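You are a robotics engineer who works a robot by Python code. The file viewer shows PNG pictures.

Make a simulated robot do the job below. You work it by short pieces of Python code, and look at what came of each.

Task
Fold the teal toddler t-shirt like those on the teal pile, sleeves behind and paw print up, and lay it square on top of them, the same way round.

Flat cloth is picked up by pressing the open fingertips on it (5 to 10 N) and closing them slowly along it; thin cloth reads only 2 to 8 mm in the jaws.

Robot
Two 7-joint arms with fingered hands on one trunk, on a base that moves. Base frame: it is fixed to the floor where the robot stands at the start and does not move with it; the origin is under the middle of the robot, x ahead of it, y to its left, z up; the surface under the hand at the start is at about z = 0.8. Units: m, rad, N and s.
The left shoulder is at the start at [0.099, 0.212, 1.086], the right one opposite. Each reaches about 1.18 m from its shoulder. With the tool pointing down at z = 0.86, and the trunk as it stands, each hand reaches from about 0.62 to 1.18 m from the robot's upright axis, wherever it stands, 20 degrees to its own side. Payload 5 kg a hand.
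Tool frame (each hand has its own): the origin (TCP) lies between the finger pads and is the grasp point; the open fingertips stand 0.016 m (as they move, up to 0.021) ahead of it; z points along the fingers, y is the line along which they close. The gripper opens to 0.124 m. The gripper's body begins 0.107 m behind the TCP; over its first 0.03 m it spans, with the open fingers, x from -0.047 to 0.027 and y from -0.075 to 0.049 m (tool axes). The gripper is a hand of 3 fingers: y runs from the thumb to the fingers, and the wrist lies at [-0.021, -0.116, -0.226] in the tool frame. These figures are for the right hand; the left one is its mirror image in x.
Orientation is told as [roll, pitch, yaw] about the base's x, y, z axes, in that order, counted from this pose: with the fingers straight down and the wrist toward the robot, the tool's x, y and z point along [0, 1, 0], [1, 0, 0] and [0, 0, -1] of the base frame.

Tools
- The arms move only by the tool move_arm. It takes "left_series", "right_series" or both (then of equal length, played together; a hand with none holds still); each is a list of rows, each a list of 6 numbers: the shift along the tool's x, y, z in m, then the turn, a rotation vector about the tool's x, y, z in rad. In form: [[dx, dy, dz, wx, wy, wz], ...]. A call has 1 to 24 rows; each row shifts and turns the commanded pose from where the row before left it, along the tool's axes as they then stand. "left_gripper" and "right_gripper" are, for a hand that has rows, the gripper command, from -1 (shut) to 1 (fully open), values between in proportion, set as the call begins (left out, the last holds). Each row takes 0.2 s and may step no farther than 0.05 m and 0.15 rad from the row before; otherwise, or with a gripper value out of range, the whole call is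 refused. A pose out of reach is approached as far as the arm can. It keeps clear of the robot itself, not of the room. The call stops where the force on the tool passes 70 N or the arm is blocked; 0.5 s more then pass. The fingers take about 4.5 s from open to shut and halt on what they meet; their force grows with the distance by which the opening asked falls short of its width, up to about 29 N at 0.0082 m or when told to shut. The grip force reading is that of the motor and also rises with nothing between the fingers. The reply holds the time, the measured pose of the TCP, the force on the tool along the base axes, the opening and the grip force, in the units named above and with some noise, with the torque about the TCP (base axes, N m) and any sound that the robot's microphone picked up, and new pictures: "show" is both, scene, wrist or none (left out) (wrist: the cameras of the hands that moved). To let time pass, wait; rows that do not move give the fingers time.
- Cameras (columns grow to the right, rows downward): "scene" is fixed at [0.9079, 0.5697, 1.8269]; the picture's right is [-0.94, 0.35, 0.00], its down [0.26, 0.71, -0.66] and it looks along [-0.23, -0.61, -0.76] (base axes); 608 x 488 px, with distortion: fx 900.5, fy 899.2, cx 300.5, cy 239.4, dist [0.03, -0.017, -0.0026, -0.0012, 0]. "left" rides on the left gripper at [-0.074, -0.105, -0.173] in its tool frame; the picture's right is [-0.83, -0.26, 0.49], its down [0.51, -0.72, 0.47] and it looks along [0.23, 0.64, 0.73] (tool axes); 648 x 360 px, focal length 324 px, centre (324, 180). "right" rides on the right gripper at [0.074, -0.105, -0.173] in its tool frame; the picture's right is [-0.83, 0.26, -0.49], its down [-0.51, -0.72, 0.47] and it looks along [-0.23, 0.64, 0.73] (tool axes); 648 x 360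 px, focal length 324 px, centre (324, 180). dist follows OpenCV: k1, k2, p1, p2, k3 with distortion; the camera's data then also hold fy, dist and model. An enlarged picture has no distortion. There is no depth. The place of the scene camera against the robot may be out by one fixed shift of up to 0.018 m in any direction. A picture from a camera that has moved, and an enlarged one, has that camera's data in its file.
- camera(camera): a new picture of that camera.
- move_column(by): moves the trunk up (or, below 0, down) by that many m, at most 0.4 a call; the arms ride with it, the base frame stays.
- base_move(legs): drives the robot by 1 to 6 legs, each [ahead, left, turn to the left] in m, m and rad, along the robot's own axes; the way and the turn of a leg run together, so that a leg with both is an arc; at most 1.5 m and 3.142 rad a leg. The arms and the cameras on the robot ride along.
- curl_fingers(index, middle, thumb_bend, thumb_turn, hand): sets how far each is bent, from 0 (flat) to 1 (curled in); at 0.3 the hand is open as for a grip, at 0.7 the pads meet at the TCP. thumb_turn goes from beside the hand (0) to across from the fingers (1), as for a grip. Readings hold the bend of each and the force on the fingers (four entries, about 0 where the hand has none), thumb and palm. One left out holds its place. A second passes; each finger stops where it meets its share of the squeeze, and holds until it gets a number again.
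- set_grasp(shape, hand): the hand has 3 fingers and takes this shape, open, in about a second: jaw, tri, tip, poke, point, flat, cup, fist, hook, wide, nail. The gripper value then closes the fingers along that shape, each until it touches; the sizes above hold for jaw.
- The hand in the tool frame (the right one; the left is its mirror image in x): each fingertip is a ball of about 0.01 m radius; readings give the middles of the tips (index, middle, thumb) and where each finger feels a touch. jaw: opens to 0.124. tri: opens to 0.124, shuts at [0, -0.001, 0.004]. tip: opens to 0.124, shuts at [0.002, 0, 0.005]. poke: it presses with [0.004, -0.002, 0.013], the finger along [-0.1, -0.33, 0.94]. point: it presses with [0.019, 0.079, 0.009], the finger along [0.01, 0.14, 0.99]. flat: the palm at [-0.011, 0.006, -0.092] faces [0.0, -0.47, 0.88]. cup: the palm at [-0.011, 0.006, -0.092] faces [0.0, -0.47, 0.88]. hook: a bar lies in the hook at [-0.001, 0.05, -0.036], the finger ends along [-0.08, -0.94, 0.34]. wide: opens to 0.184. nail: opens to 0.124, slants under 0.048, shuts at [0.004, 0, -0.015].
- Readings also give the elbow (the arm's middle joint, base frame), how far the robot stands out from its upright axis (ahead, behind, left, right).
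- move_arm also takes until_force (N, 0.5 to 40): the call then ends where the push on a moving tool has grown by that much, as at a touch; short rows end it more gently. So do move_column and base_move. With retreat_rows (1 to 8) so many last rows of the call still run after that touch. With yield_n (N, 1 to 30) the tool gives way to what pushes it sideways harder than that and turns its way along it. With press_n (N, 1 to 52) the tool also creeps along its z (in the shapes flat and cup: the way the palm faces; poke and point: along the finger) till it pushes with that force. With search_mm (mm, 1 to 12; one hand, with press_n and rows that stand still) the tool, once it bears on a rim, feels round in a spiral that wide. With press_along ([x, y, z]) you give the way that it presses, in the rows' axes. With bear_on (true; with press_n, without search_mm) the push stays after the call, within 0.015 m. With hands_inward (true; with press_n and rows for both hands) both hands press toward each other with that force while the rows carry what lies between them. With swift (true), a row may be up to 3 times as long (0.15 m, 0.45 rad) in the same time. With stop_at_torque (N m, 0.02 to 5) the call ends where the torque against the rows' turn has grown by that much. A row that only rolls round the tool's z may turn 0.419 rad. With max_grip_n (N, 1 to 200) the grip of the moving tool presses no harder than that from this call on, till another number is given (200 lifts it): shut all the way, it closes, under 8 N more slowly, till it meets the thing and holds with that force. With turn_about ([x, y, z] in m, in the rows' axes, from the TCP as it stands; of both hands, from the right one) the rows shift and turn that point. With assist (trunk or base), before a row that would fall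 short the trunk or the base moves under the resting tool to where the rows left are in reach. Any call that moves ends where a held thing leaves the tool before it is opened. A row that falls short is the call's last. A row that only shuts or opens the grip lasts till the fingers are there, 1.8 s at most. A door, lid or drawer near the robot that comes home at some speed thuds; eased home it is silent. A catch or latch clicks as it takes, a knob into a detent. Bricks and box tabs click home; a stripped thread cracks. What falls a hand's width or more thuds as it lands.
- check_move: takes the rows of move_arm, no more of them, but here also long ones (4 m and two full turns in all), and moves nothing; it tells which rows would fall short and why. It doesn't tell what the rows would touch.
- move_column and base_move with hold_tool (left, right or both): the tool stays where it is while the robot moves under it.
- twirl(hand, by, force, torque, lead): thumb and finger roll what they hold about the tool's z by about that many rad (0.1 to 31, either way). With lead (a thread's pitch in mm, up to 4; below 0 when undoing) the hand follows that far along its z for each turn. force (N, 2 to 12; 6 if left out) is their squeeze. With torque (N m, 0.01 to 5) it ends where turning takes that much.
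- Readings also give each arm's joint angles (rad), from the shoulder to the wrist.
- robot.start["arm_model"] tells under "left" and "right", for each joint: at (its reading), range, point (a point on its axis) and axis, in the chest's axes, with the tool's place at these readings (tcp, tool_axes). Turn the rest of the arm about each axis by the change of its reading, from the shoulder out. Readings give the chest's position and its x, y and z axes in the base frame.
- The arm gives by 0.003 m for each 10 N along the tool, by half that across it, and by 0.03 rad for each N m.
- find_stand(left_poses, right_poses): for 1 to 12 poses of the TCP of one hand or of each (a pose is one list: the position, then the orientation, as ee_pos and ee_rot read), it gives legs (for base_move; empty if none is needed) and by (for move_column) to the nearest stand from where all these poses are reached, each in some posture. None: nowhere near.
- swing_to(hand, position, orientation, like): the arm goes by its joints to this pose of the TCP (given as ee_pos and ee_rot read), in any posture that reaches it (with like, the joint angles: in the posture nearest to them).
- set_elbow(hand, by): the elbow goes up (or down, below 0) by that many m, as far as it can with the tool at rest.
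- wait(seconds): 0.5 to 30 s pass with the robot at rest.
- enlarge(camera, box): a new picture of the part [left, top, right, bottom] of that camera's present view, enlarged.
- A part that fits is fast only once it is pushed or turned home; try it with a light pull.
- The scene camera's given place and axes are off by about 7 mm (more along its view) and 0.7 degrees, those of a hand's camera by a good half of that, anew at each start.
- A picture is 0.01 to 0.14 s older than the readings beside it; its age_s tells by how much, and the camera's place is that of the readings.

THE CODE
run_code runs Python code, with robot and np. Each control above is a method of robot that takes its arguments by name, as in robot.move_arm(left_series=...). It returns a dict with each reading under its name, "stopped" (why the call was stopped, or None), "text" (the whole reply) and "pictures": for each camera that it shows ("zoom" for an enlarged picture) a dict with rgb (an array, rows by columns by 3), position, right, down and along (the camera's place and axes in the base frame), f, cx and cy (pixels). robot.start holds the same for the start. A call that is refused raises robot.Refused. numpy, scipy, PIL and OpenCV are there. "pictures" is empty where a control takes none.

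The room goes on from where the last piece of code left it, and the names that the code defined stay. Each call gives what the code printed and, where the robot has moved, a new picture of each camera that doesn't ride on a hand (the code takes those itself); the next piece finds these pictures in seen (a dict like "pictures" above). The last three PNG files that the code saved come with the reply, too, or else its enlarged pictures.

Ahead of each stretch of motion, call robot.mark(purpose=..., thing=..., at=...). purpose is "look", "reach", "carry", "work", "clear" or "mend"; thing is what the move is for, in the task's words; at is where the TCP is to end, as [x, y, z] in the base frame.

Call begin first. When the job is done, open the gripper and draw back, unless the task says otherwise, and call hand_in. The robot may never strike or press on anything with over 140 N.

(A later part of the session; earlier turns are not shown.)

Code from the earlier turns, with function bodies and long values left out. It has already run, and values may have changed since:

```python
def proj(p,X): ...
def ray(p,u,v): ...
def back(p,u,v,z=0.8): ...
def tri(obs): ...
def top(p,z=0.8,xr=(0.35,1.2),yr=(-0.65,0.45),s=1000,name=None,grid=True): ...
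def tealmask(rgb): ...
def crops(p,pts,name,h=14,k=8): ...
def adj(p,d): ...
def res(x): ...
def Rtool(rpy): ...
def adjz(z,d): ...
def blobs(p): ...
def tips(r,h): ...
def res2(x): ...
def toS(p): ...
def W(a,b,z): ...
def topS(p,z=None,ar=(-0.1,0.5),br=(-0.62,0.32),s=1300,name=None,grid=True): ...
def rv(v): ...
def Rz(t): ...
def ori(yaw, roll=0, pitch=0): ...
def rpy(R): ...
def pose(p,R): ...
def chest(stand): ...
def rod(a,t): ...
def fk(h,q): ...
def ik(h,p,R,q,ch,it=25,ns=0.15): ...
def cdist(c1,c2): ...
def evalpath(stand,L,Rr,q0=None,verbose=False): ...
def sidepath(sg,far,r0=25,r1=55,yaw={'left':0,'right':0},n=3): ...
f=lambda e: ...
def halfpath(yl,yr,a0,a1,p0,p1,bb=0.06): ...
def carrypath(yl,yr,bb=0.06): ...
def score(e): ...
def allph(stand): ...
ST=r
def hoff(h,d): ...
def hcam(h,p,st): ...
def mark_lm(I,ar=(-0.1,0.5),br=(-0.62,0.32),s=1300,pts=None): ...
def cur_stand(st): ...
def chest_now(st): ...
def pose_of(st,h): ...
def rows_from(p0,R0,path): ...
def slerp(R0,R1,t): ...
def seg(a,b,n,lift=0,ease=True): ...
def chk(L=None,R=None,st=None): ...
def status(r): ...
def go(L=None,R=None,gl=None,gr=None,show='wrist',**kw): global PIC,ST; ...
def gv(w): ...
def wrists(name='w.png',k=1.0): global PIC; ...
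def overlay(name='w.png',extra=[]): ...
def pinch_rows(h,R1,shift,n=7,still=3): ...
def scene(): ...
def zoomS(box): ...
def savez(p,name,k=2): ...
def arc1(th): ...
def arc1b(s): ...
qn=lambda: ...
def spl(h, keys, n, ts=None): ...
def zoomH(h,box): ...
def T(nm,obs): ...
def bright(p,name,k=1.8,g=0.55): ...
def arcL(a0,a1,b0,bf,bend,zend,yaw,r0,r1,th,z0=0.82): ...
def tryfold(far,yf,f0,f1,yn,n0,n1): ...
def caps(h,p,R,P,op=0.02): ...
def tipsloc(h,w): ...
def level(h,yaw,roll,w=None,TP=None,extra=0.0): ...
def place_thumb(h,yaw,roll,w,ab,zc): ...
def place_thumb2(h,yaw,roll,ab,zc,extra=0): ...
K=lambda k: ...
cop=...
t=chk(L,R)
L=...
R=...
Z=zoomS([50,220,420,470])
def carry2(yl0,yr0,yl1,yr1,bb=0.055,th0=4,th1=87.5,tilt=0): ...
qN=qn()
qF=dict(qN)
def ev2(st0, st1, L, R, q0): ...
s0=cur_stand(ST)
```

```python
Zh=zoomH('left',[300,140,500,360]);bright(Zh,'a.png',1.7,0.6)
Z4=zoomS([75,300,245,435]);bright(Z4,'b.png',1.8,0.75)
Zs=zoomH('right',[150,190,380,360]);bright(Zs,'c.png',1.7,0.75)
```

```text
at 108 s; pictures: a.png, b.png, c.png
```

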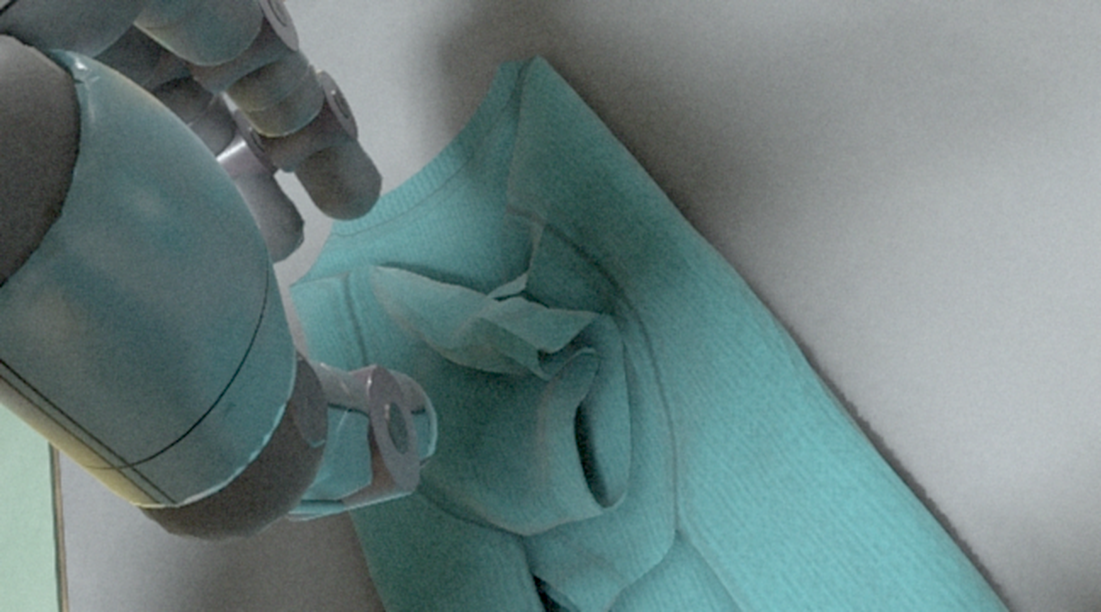

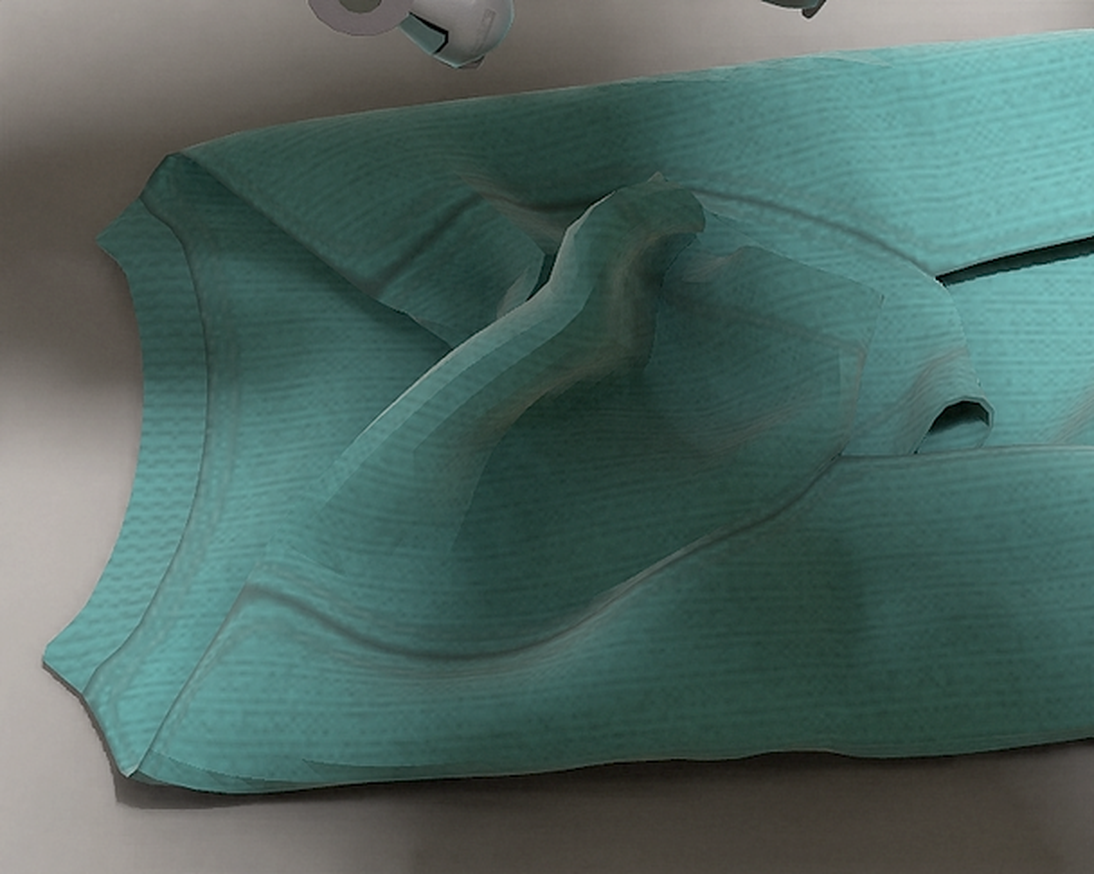

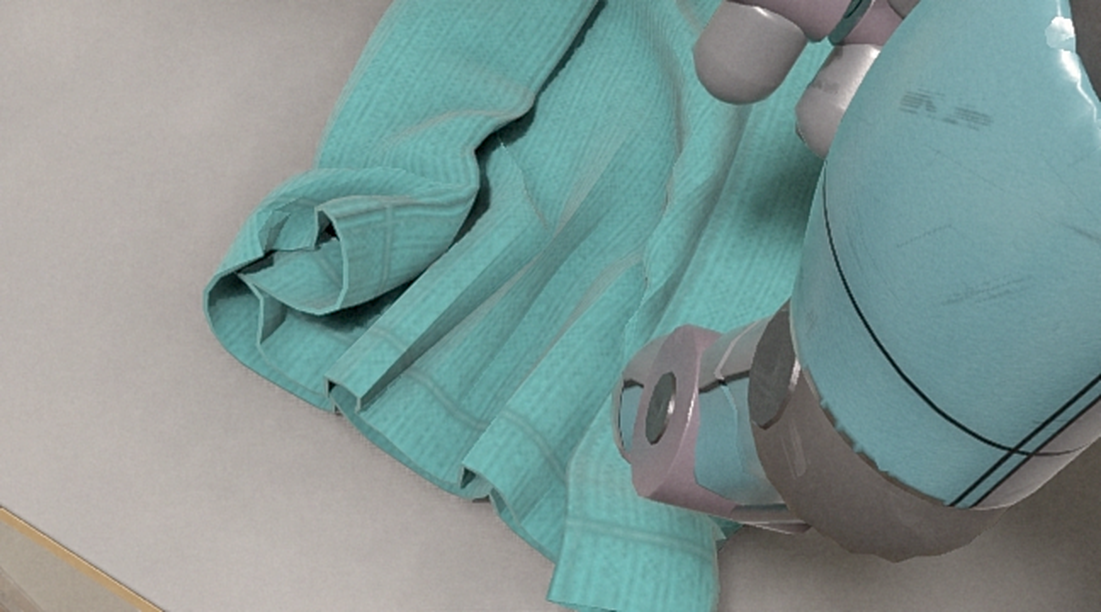

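```python
T('tip',[(Zh,603/1.7,315/1.7),(Z4,657/1.8,175/1.8)])
T('cuffcorner',[(Zh,605/1.7,510/1.7),(Z4,885/1.8,297/1.8)])
T('Lpit',[(Zh,523/1.7,537/1.7),(Z4,840/1.8,457/1.8)])
T('Rpit',[(Zh,680/1.7,533/1.7),(Z4,940/1.8,280/1.8)])
T('Rsh',[(Zh,537/1.7,57/1.7),(Z4,175/1.8,153/1.8)])
T('Rcol',[(Zh,503/1.7,63/1.7),(Z4,97/1.8,240/1.8)])
T('ridge',[(Zh,487/1.7,297/1.7),(Z4,545/1.8,295/1.8)])
Zs=hcam('right',robot.camera(camera='right')['pictures']['right'],ST)
topS(Zs,z=0.812,ar=(-0.05,0.25),br=(-0.15,0.15),s=3000,name='a.png');
```

```text
tip [ 0.254 -0.047] 0.832 [[1.1, 2.8], [-3.8, -1.4]]
cuffcorner [ 0.208 -0.019] 0.827 [[2.0, 4.9], [-6.2, -1.2]]
Lpit [0.215 0.014] 0.819 [[0.9, 2.5], [-3.5, -0.7]]
Rpit [ 0.197 -0.031] 0.815 [[1.8, 3.8], [-4.7, -0.7]]
Rsh [ 0.358 -0.065] 0.818 [[0.7, 2.5], [-3.5, -2.7]]
Rcol [ 0.373 -0.049] 0.809 [[0.6, 2.3], [-3.5, -2.6]]
ridge [ 0.276 -0.016] 0.837 [[2.1, 6.4], [-9.2, -4.1]]
at 108 s; pictures: a.png
```

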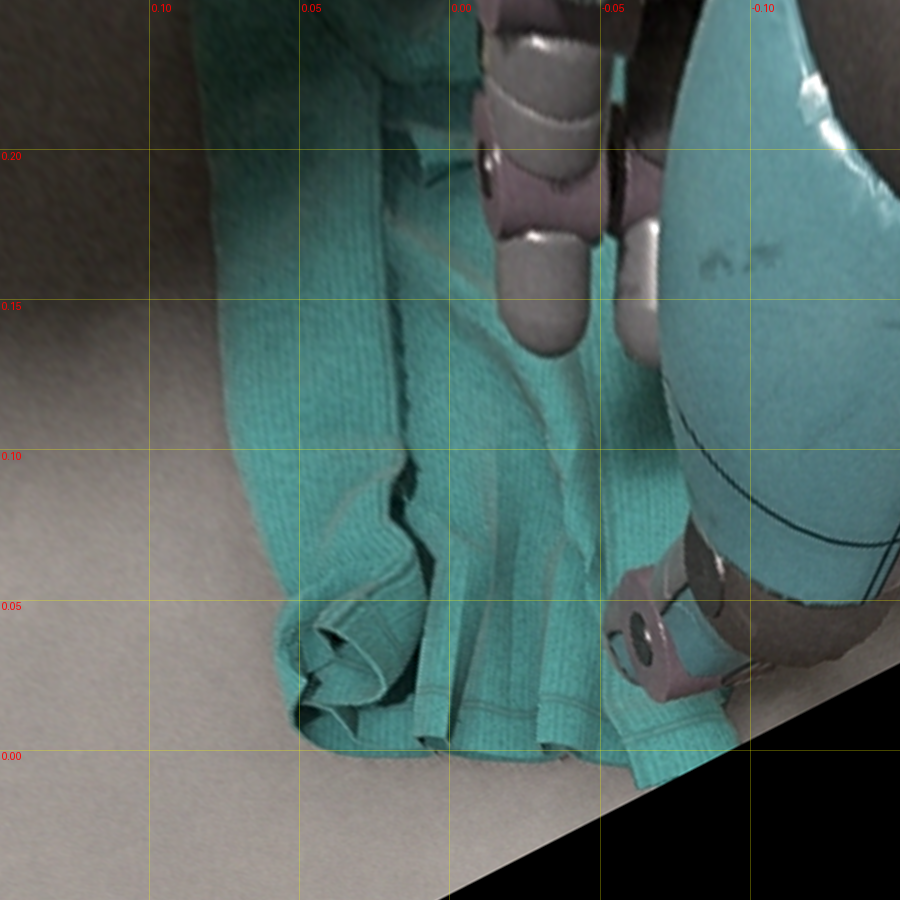

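```python
def brief(t): return ' / '.join(l for l in t.split('\n') if 'fingertips' not in l)[:330]
def tryhalf(yl,yr,rl,rr,pe=20,bl=0.030,br=-0.068):
    L=[(W(0.17,0.08,0.94),ori(yl/2,rl)),(W(0.038,bl+0.01,0.87),ori(yl,rl)),(W(0.038,bl,0.82),ori(yl,rl)),(W(0.02,bl+0.01,0.84),ori(yl,rl)),(W(0.19,0.05,0.96),ori(yl+4,rl,pe/2)),(W(0.33,0.062,0.85),ori(yl+4,rl,pe))]
    R=[(W(0.035,-0.09,0.9),ori(yr,rr)),(W(0.036,br-0.01,0.87),ori(yr,rr)),(W(0.036,br,0.82),ori(yr,rr)),(W(0.02,br-0.01,0.84),ori(yr,rr)),(W(0.195,-0.065,0.96),ori(yr+4,rr,pe/2)),(W(0.335,-0.053,0.85),ori(yr+4,rr,pe))]
    print((yl,yr,rl,rr,pe),brief(chk(L,R)))
for c in [(-25,25,0,0),(-20,20,-6,6),(-15,15,-8,8),(-10,10,-10,10),(-30,10,-5,5),(-45,5,0,5),(-20,20,-6,6,30),(-25,25,-4,4,10)]: tryhalf(*c)
```

```text
(-25, 25, 0, 0, 20) every row is in reach
(-20, 20, -6, 6, 20) every row is in reach
(-15, 15, -8, 8, 20) every row is in reach
(-10, 10, -10, 10, 20) every row is in reach
(-30, 10, -5, 5, 20) every row is in reach
(-45, 5, 0, 5, 20) every row is in reach
(-20, 20, -6, 6, 30) every row is in reach
(-25, 25, -4, 4, 10) every row is in reach
at 108 s; pictures: scene
```

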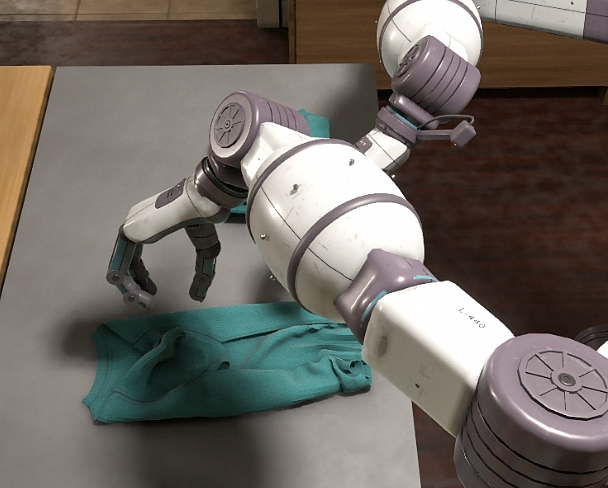

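```python
robot.mark(purpose='reach',thing='teal toddler t-shirt (both hem corners)',at=W(0.038,0.027,0.823).tolist())
pL=level('left',-20,-5,0.044,extra=-0.001);pR=level('right',20,5,0.044,extra=-0.001);print(pL,pR)
kL=(0.038,0.028,0.862,-20,-5,pL);kR=(0.036,-0.068,0.862,20,5,pR)
L=spl('left',[(0.254,-0.03,0.93,0,15,0),(0.19,0.045,0.935,-8,3,0),(0.09,0.06,0.905,-17,-5,0),kL],12)
R=spl('right',[(0.0305,-0.079,0.919,12,25,0),(0.032,-0.082,0.905,15,17,0),(0.035,-0.076,0.885,19,9,0),kR],12)
t=chk(L,R);print(brief(t));print(f(evalpath(cur_stand(ST),L,R,q0=qn())))
if t.startswith('every'):
    r=go(L,R,gv(0.044),gv(0.044),show=None)
    ZT=0.81;overlay();ZT=0.806
    Z=zoomS([50,220,420,470]);savez(Z,'a.png')
```

```text
0.35728626043709794 0.35728626043709616
every row is in reach
{'mL': 0.21, 'mR': 0.19, 'clear': 0.023, 'err': 0.0, 'low': 0.131}
t 111.7 stopped None
  left S [0.0376 0.0272] z 0.8623 F [0.0, -0.1, 0.1] w 0.0429 g 0.1 ff [0.0, 0.1, 0.0, 0.0, 0.0, 0.0] q [2.37, 1.06, -1.77, 2.31, 1.06, -1.03, 1.09]
  right S [ 0.0368 -0.0694] z 0.8614 F [0.3, -0.1, 0.1] w 0.0437 g 0.0 ff [0.0, 0.0, 0.0, 0.1, 0.1, 0.1] q [1.92, 0.65, -1.27, 2.24, -2.27, 1.48, -1.95]
at 112 s; pictures: scene, left.png, right.png, a.png
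```

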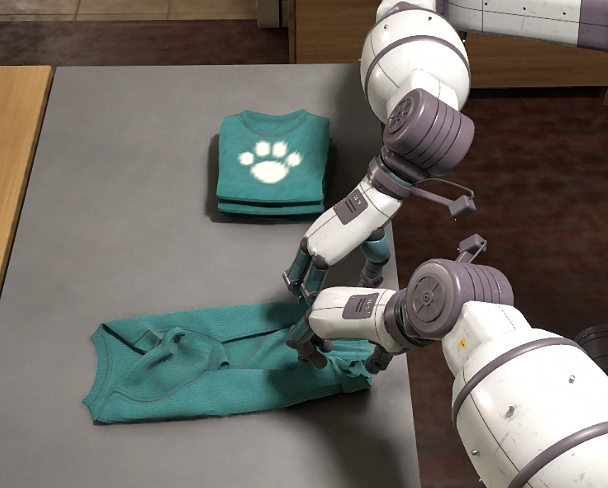

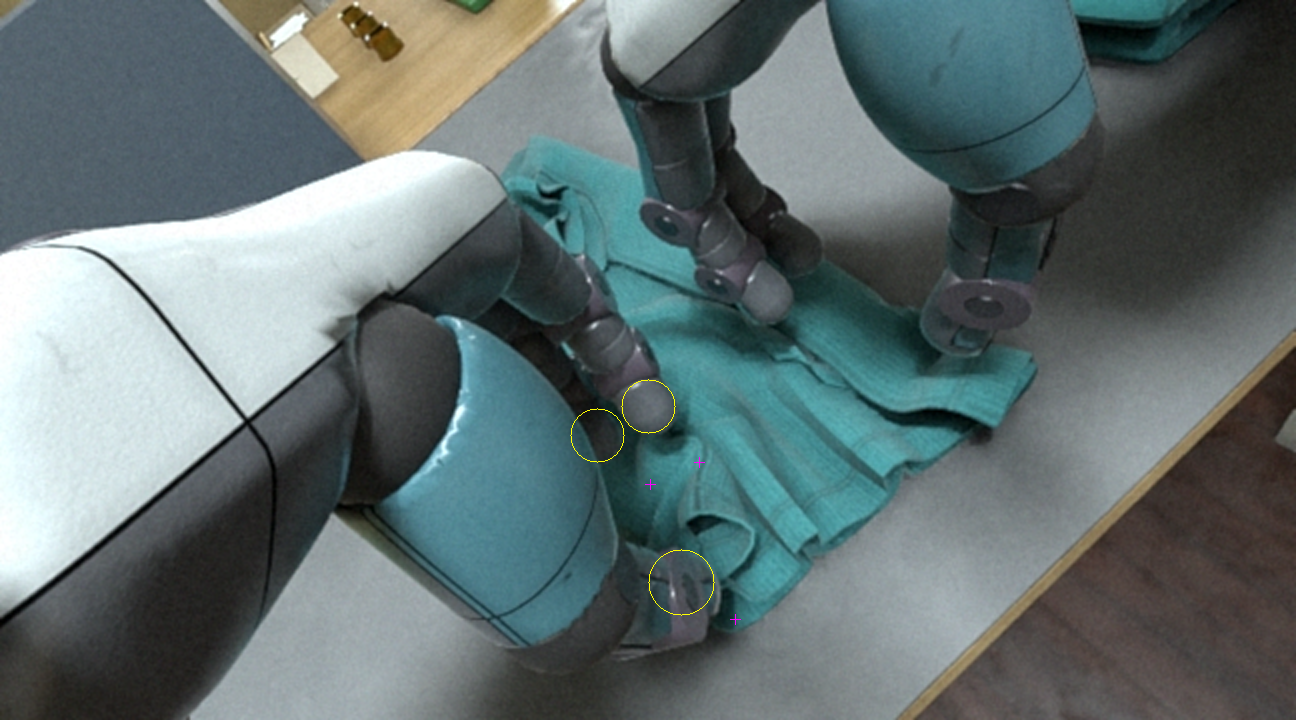

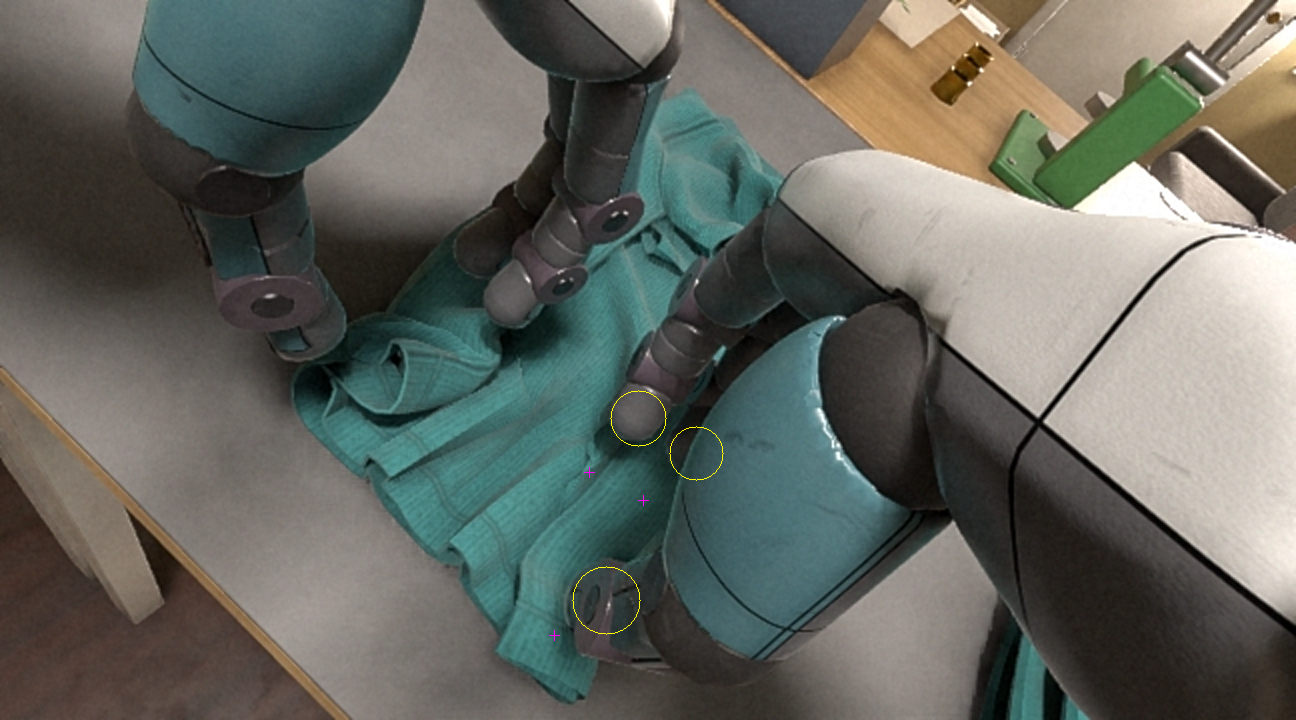

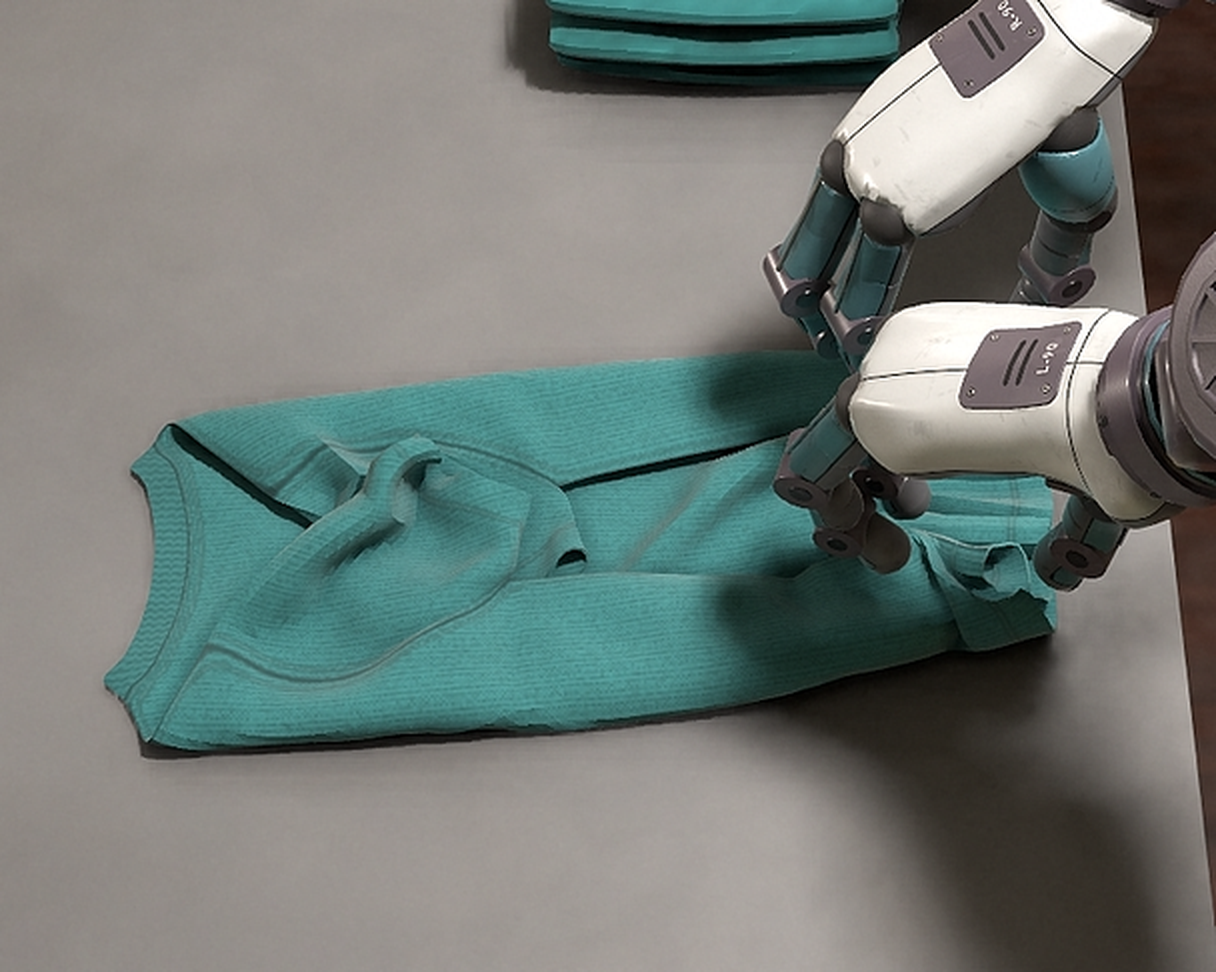

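```python
kL=(0.042,0.027,0.833,-20,-5,0.2);kR=(0.042,-0.0655,0.833,20,5,0.2)
L=seg(pose_of(ST,'left'),K(kL),4,ease=False);R=seg(pose_of(ST,'right'),K(kR),4,ease=False)
L+=[L[-1]]*5;R+=[R[-1]]*5
r=go(L,R,press_n=8,show=None)
for h in ('left','right'): print(h,'cop',cop(h),[(toS(t).round(4).tolist(),round(float(t[2]),4)) for t in tips(ST,h)])
wrists()
```

```text
t 113.7 stopped None
  left S [0.0426 0.0253] z 0.8201 F [2.1, 0.5, 8.7] w 0.0432 g 0.0 ff [0.0, 0.1, 0.0, 0.1, 0.0, 0.1] q [2.28, 1.05, -1.78, 2.29, 0.95, -0.99, 1.11]
  right S [ 0.0407 -0.0644] z 0.8241 F [-1.4, -1.0, 8.5] w 0.0435 g 0.1 ff [0.0, 0.0, 0.0, 0.1, 0.1, 0.0] q [1.87, 0.65, -1.31, 2.22, -2.34, 1.44, -1.95]
left cop [0.068 0.033] [([0.069, 0.0075], 0.8169), ([0.0778, 0.0297], 0.8157), ([0.0114, 0.0362], 0.8155)]
right cop [ 0.019 -0.083] [([0.0669, -0.045], 0.8204), ([0.075, -0.069], 0.818), ([0.0096, -0.0745], 0.8195)]
at 114 s; pictures: scene, w.png
```

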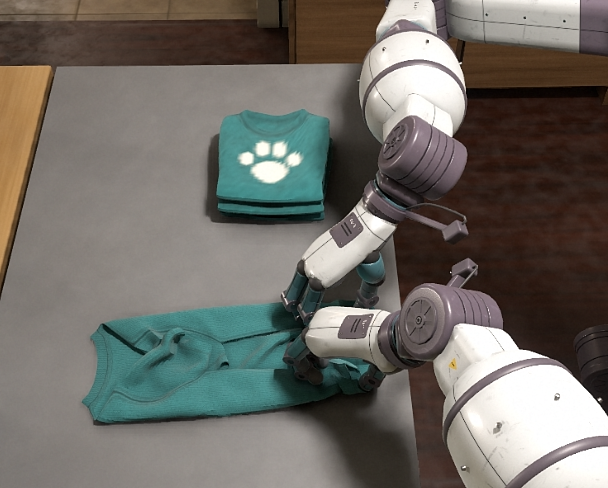

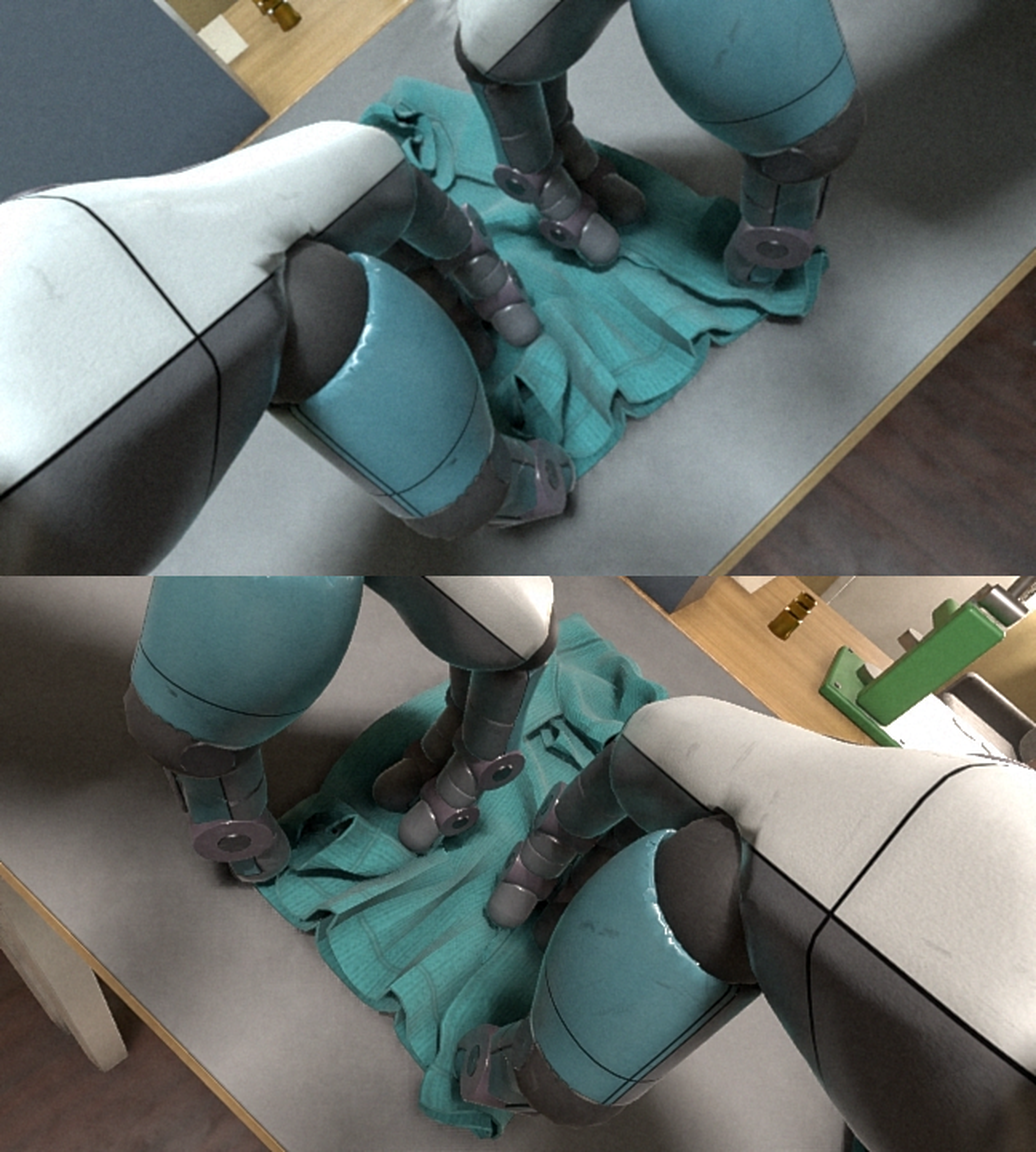

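```python
robot.mark(purpose='work',thing='teal toddler t-shirt (pinch hem corners)',at=W(0.042,0.027,0.821).tolist())
pl=pose_of(ST,'left')[0];pr=pose_of(ST,'right')[0]
L=[(pl,ori(-20,-5,-0.9))]*10;R=[(pr,ori(20,5,1.3))]*10
r=go(L,R,-1,-1,press_n=8,show=None);print(r['left_fingertips'],r['right_fingertips'])
wrists()
Z=zoomS([50,220,420,470]);savez(Z,'a.png')
```

```text
t 116.4 stopped None
  left S [0.0418 0.0247] z 0.8192 F [-0.5, 0.4, 8.3] w 0.0032 g 28.3 ff [0.0, 0.0, 0.0, 0.0, 0.0, 0.1] q [2.28, 1.05, -1.78, 2.3, 0.94, -0.99, 1.12]
  right S [ 0.0413 -0.0638] z 0.8243 F [-0.4, 0.5, 8.0] w 0.0 g 28.5 ff [0.0, 0.0, 0.1, 0.0, 0.0, 0.0] q [1.86, 0.65, -1.3, 2.22, -2.33, 1.43, -1.96]
[[-0.0092, 0.006, 0.005], [0.0163, 0.0168, 0.0035], [-0.0002, -0.0119, 0.0033]] [[0.0103, 0.0057, 0.005], [-0.0158, 0.0074, 0.0052], [0.0002, -0.0128, 0.004]]
at 117 s; pictures: scene, w.png, a.png
```

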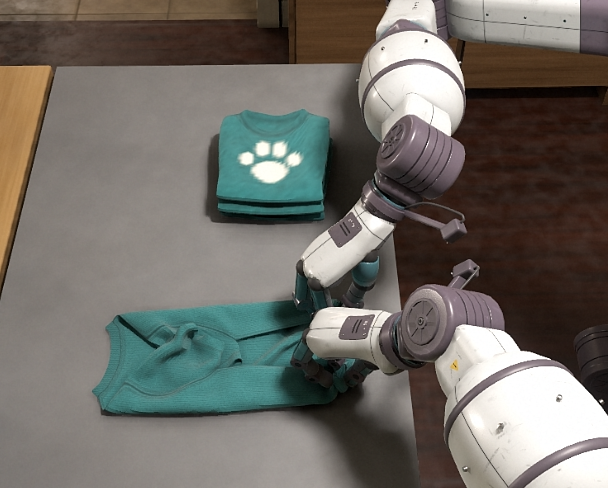

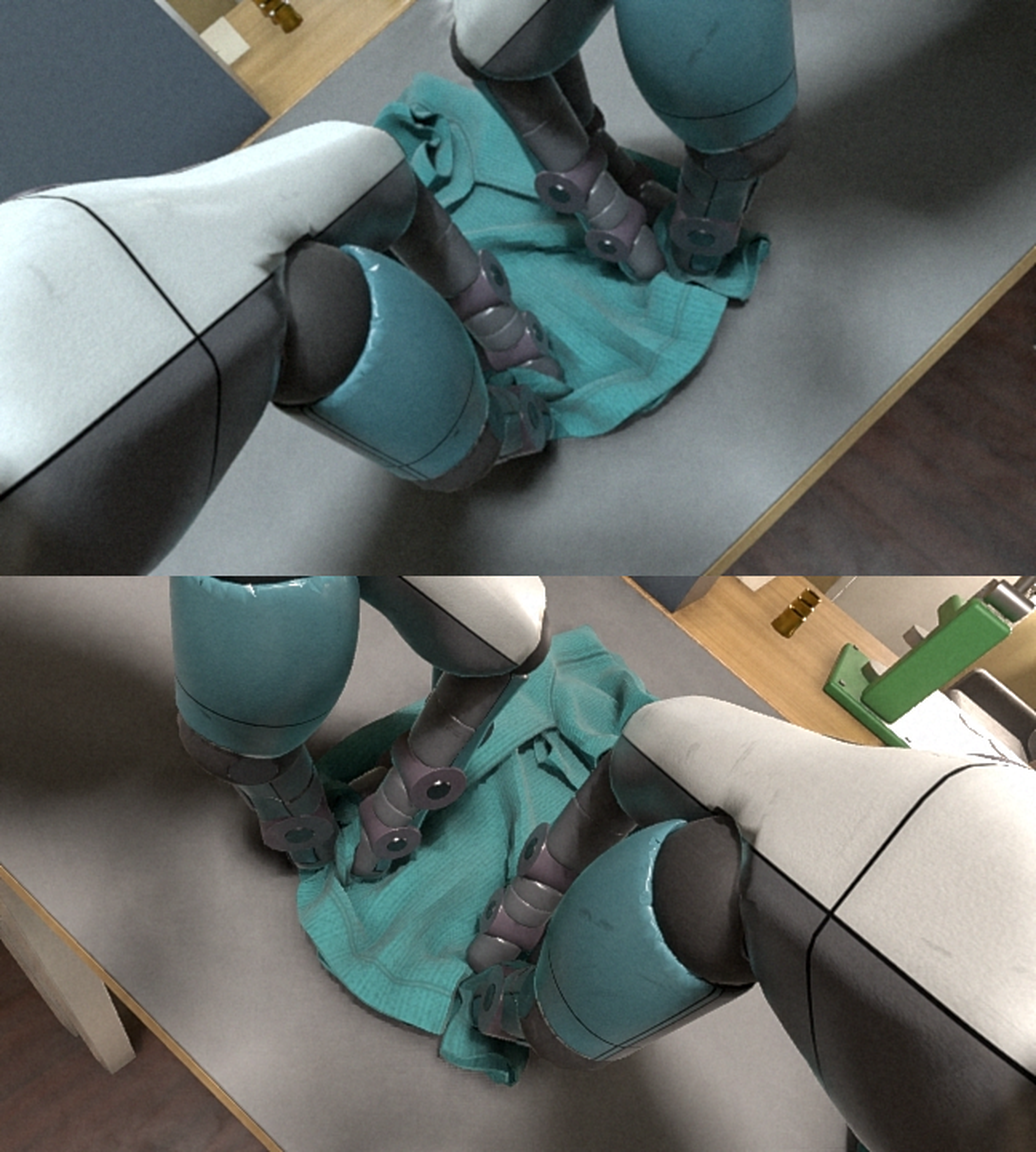

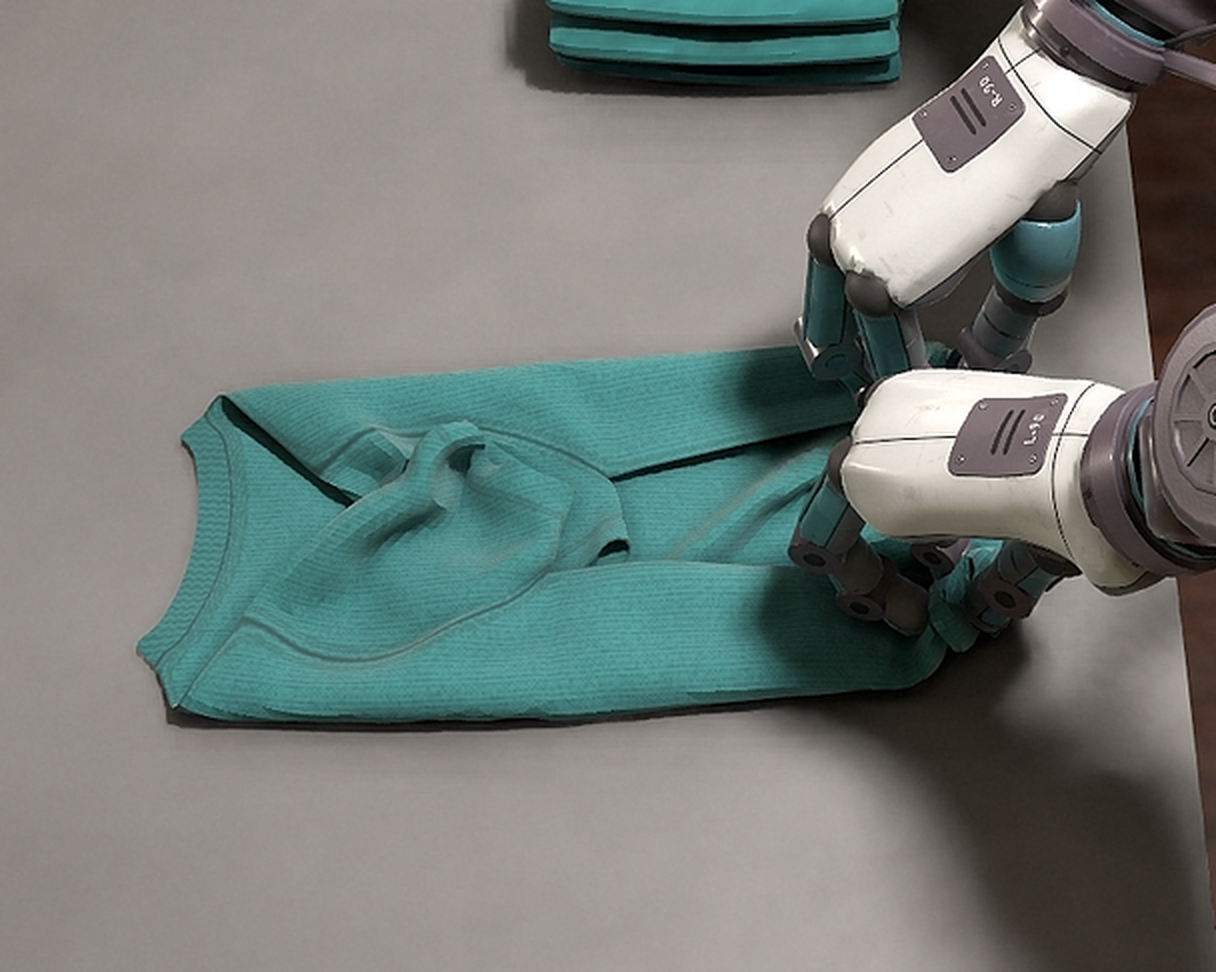

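```python
robot.mark(purpose='work',thing='teal toddler t-shirt (fold hem up to the collar)',at=W(0.29,0.04,0.85).tolist())
L=spl('left',[(0.042,0.025,0.821,-20,-5,-.9),(0.036,0.029,0.855,-20,-5,2),(0.05,0.033,0.892,-20,-5,6),(0.085,0.036,0.92,-20,-5,10)],9)
R=spl('right',[(0.0415,-0.064,0.826,20,5,1.3),(0.036,-0.065,0.858,20,5,3),(0.05,-0.064,0.894,20,5,6),(0.085,-0.063,0.922,20,5,10)],9)
t=chk(L,R);print(brief(t))
if t.startswith('every'):
    r=go(L,R,show=None)
    wrists()
    Z=zoomS([50,220,420,470]);savez(Z,'a.png')
    topS(Z,z=0.812,ar=(-0.05,0.45),br=(-0.2,0.2),s=2000,name='c.png')
```

```text
every row is in reach
t 119.3 stopped None
  left S [0.0851 0.0368] z 0.9169 F [0.1, 0.2, 0.0] w 0.0011 g 28.8 ff [0.1, 0.0, 0.1, 0.0, 0.0, 0.0] q [2.43, 0.98, -1.7, 2.08, 1.44, -1.11, 0.84]
  right S [ 0.0853 -0.0631] z 0.9186 F [0.1, 0.3, 0.4] w 0.0 g 28.8 ff [0.1, 0.0, 0.0, 0.0, 0.0, 0.0] q [2.0, 0.58, -1.18, 2.01, -1.99, 1.52, -2.09]
at 119 s; pictures: scene, w.png, a.png, c.png
```

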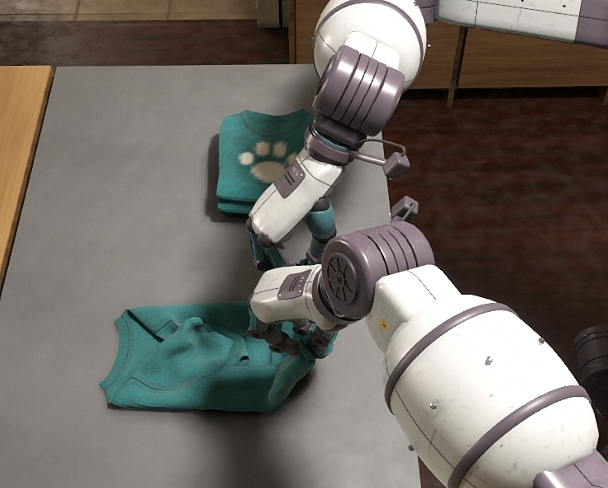

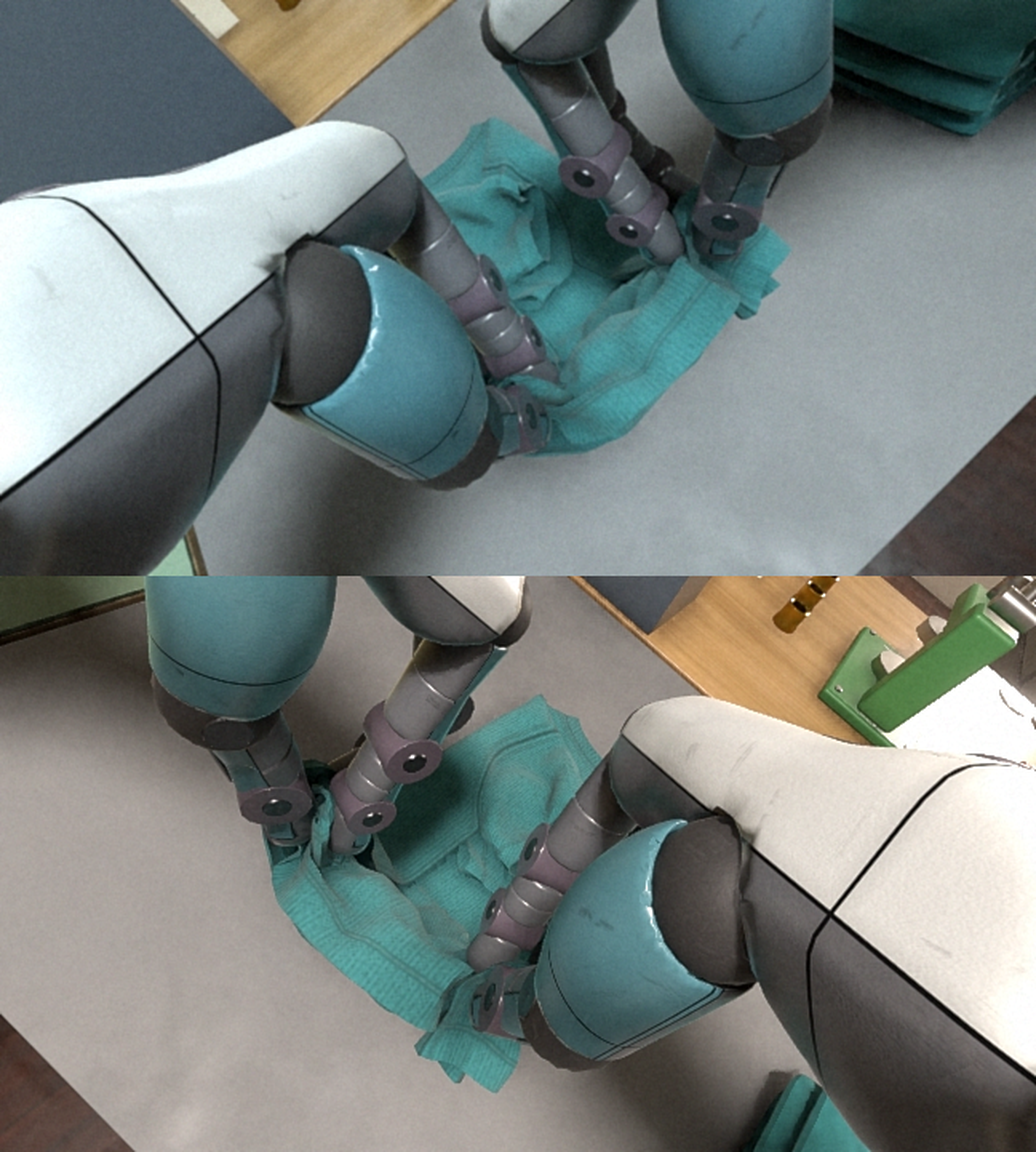

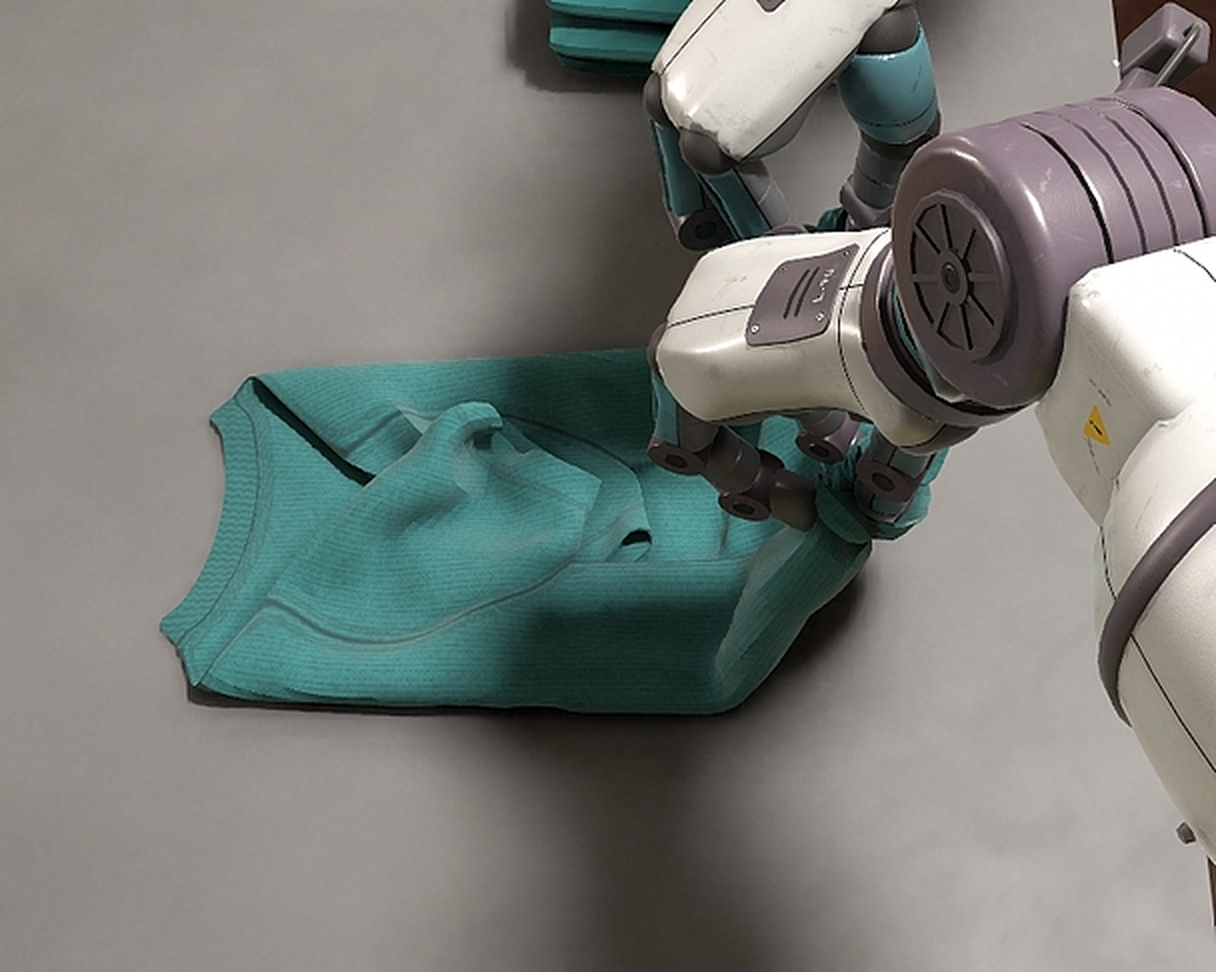

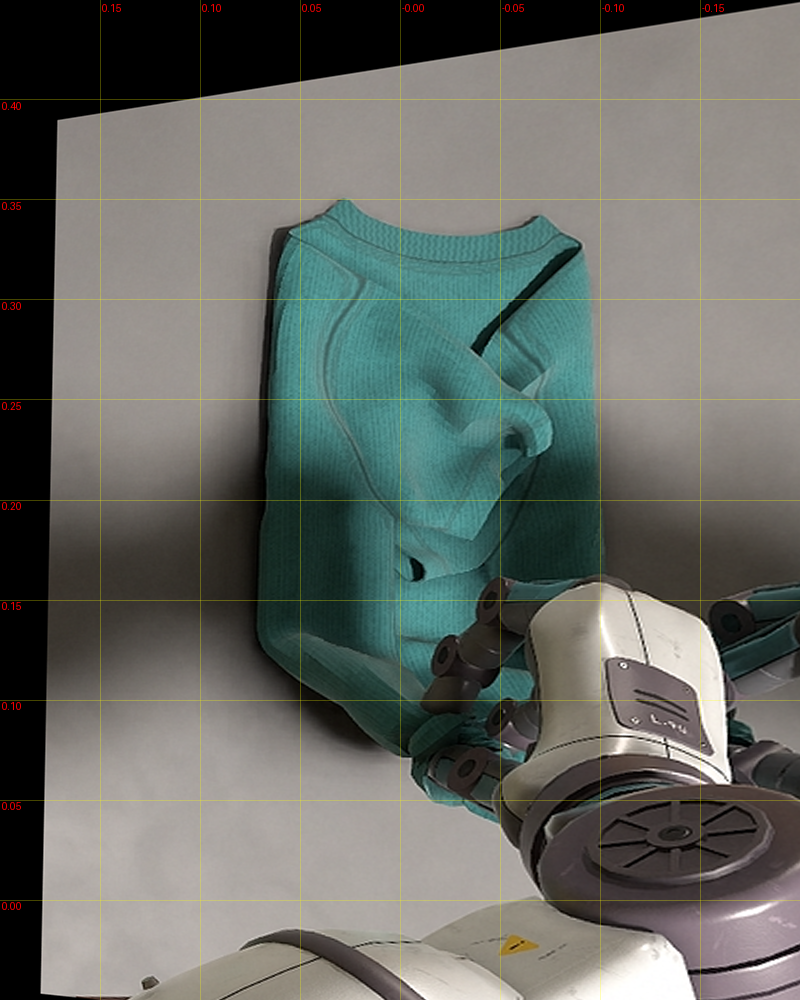

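```python
L=spl('left',[(0.085,0.0368,0.917,-20,-5,10),(0.125,0.035,0.932,-20,-5,15),(0.17,0.033,0.932,-20,-5,21),(0.225,0.031,0.897,-20,-5,27),(0.27,0.030,0.85,-20,-5,30)],14,ts=[0,2.6,5.4,9.7,14])
R=spl('right',[(0.085,-0.063,0.9186,20,5,10),(0.125,-0.065,0.933,19,5,15),(0.17,-0.067,0.933,18,5,21),(0.225,-0.069,0.898,17,5,27),(0.27,-0.070,0.852,16,5,30)],14,ts=[0,2.6,5.4,9.7,14])
t=chk(L,R);print(brief(t))
if t.startswith('every'):
    r=go(L,R,show=None)
    wrists()
    Z=zoomS([50,220,420,470]);savez(Z,'a.png')
    topS(Z,z=0.815,ar=(-0.05,0.45),br=(-0.2,0.2),s=2000,name='c.png')
```

```text
every row is in reach
t 122.8 stopped None
  left S [0.2696 0.0299] z 0.8494 F [0.1, -0.3, -0.1] w 0.0008 g 29.5 ff [0.0, 0.0, 0.0, 0.0, 0.1, 0.1] q [2.27, 0.57, -1.69, 1.22, 1.82, -1.27, 0.35]
  right S [ 0.2704 -0.0704] z 0.8511 F [-0.1, 0.0, 0.5] w 0.0 g 29.1 ff [0.0, 0.0, 0.1, 0.1, 0.0, 0.0] q [2.02, 0.32, -1.21, 1.18, -1.77, 1.53, -2.51]
at 123 s; pictures: scene, w.png, a.png, c.png
```

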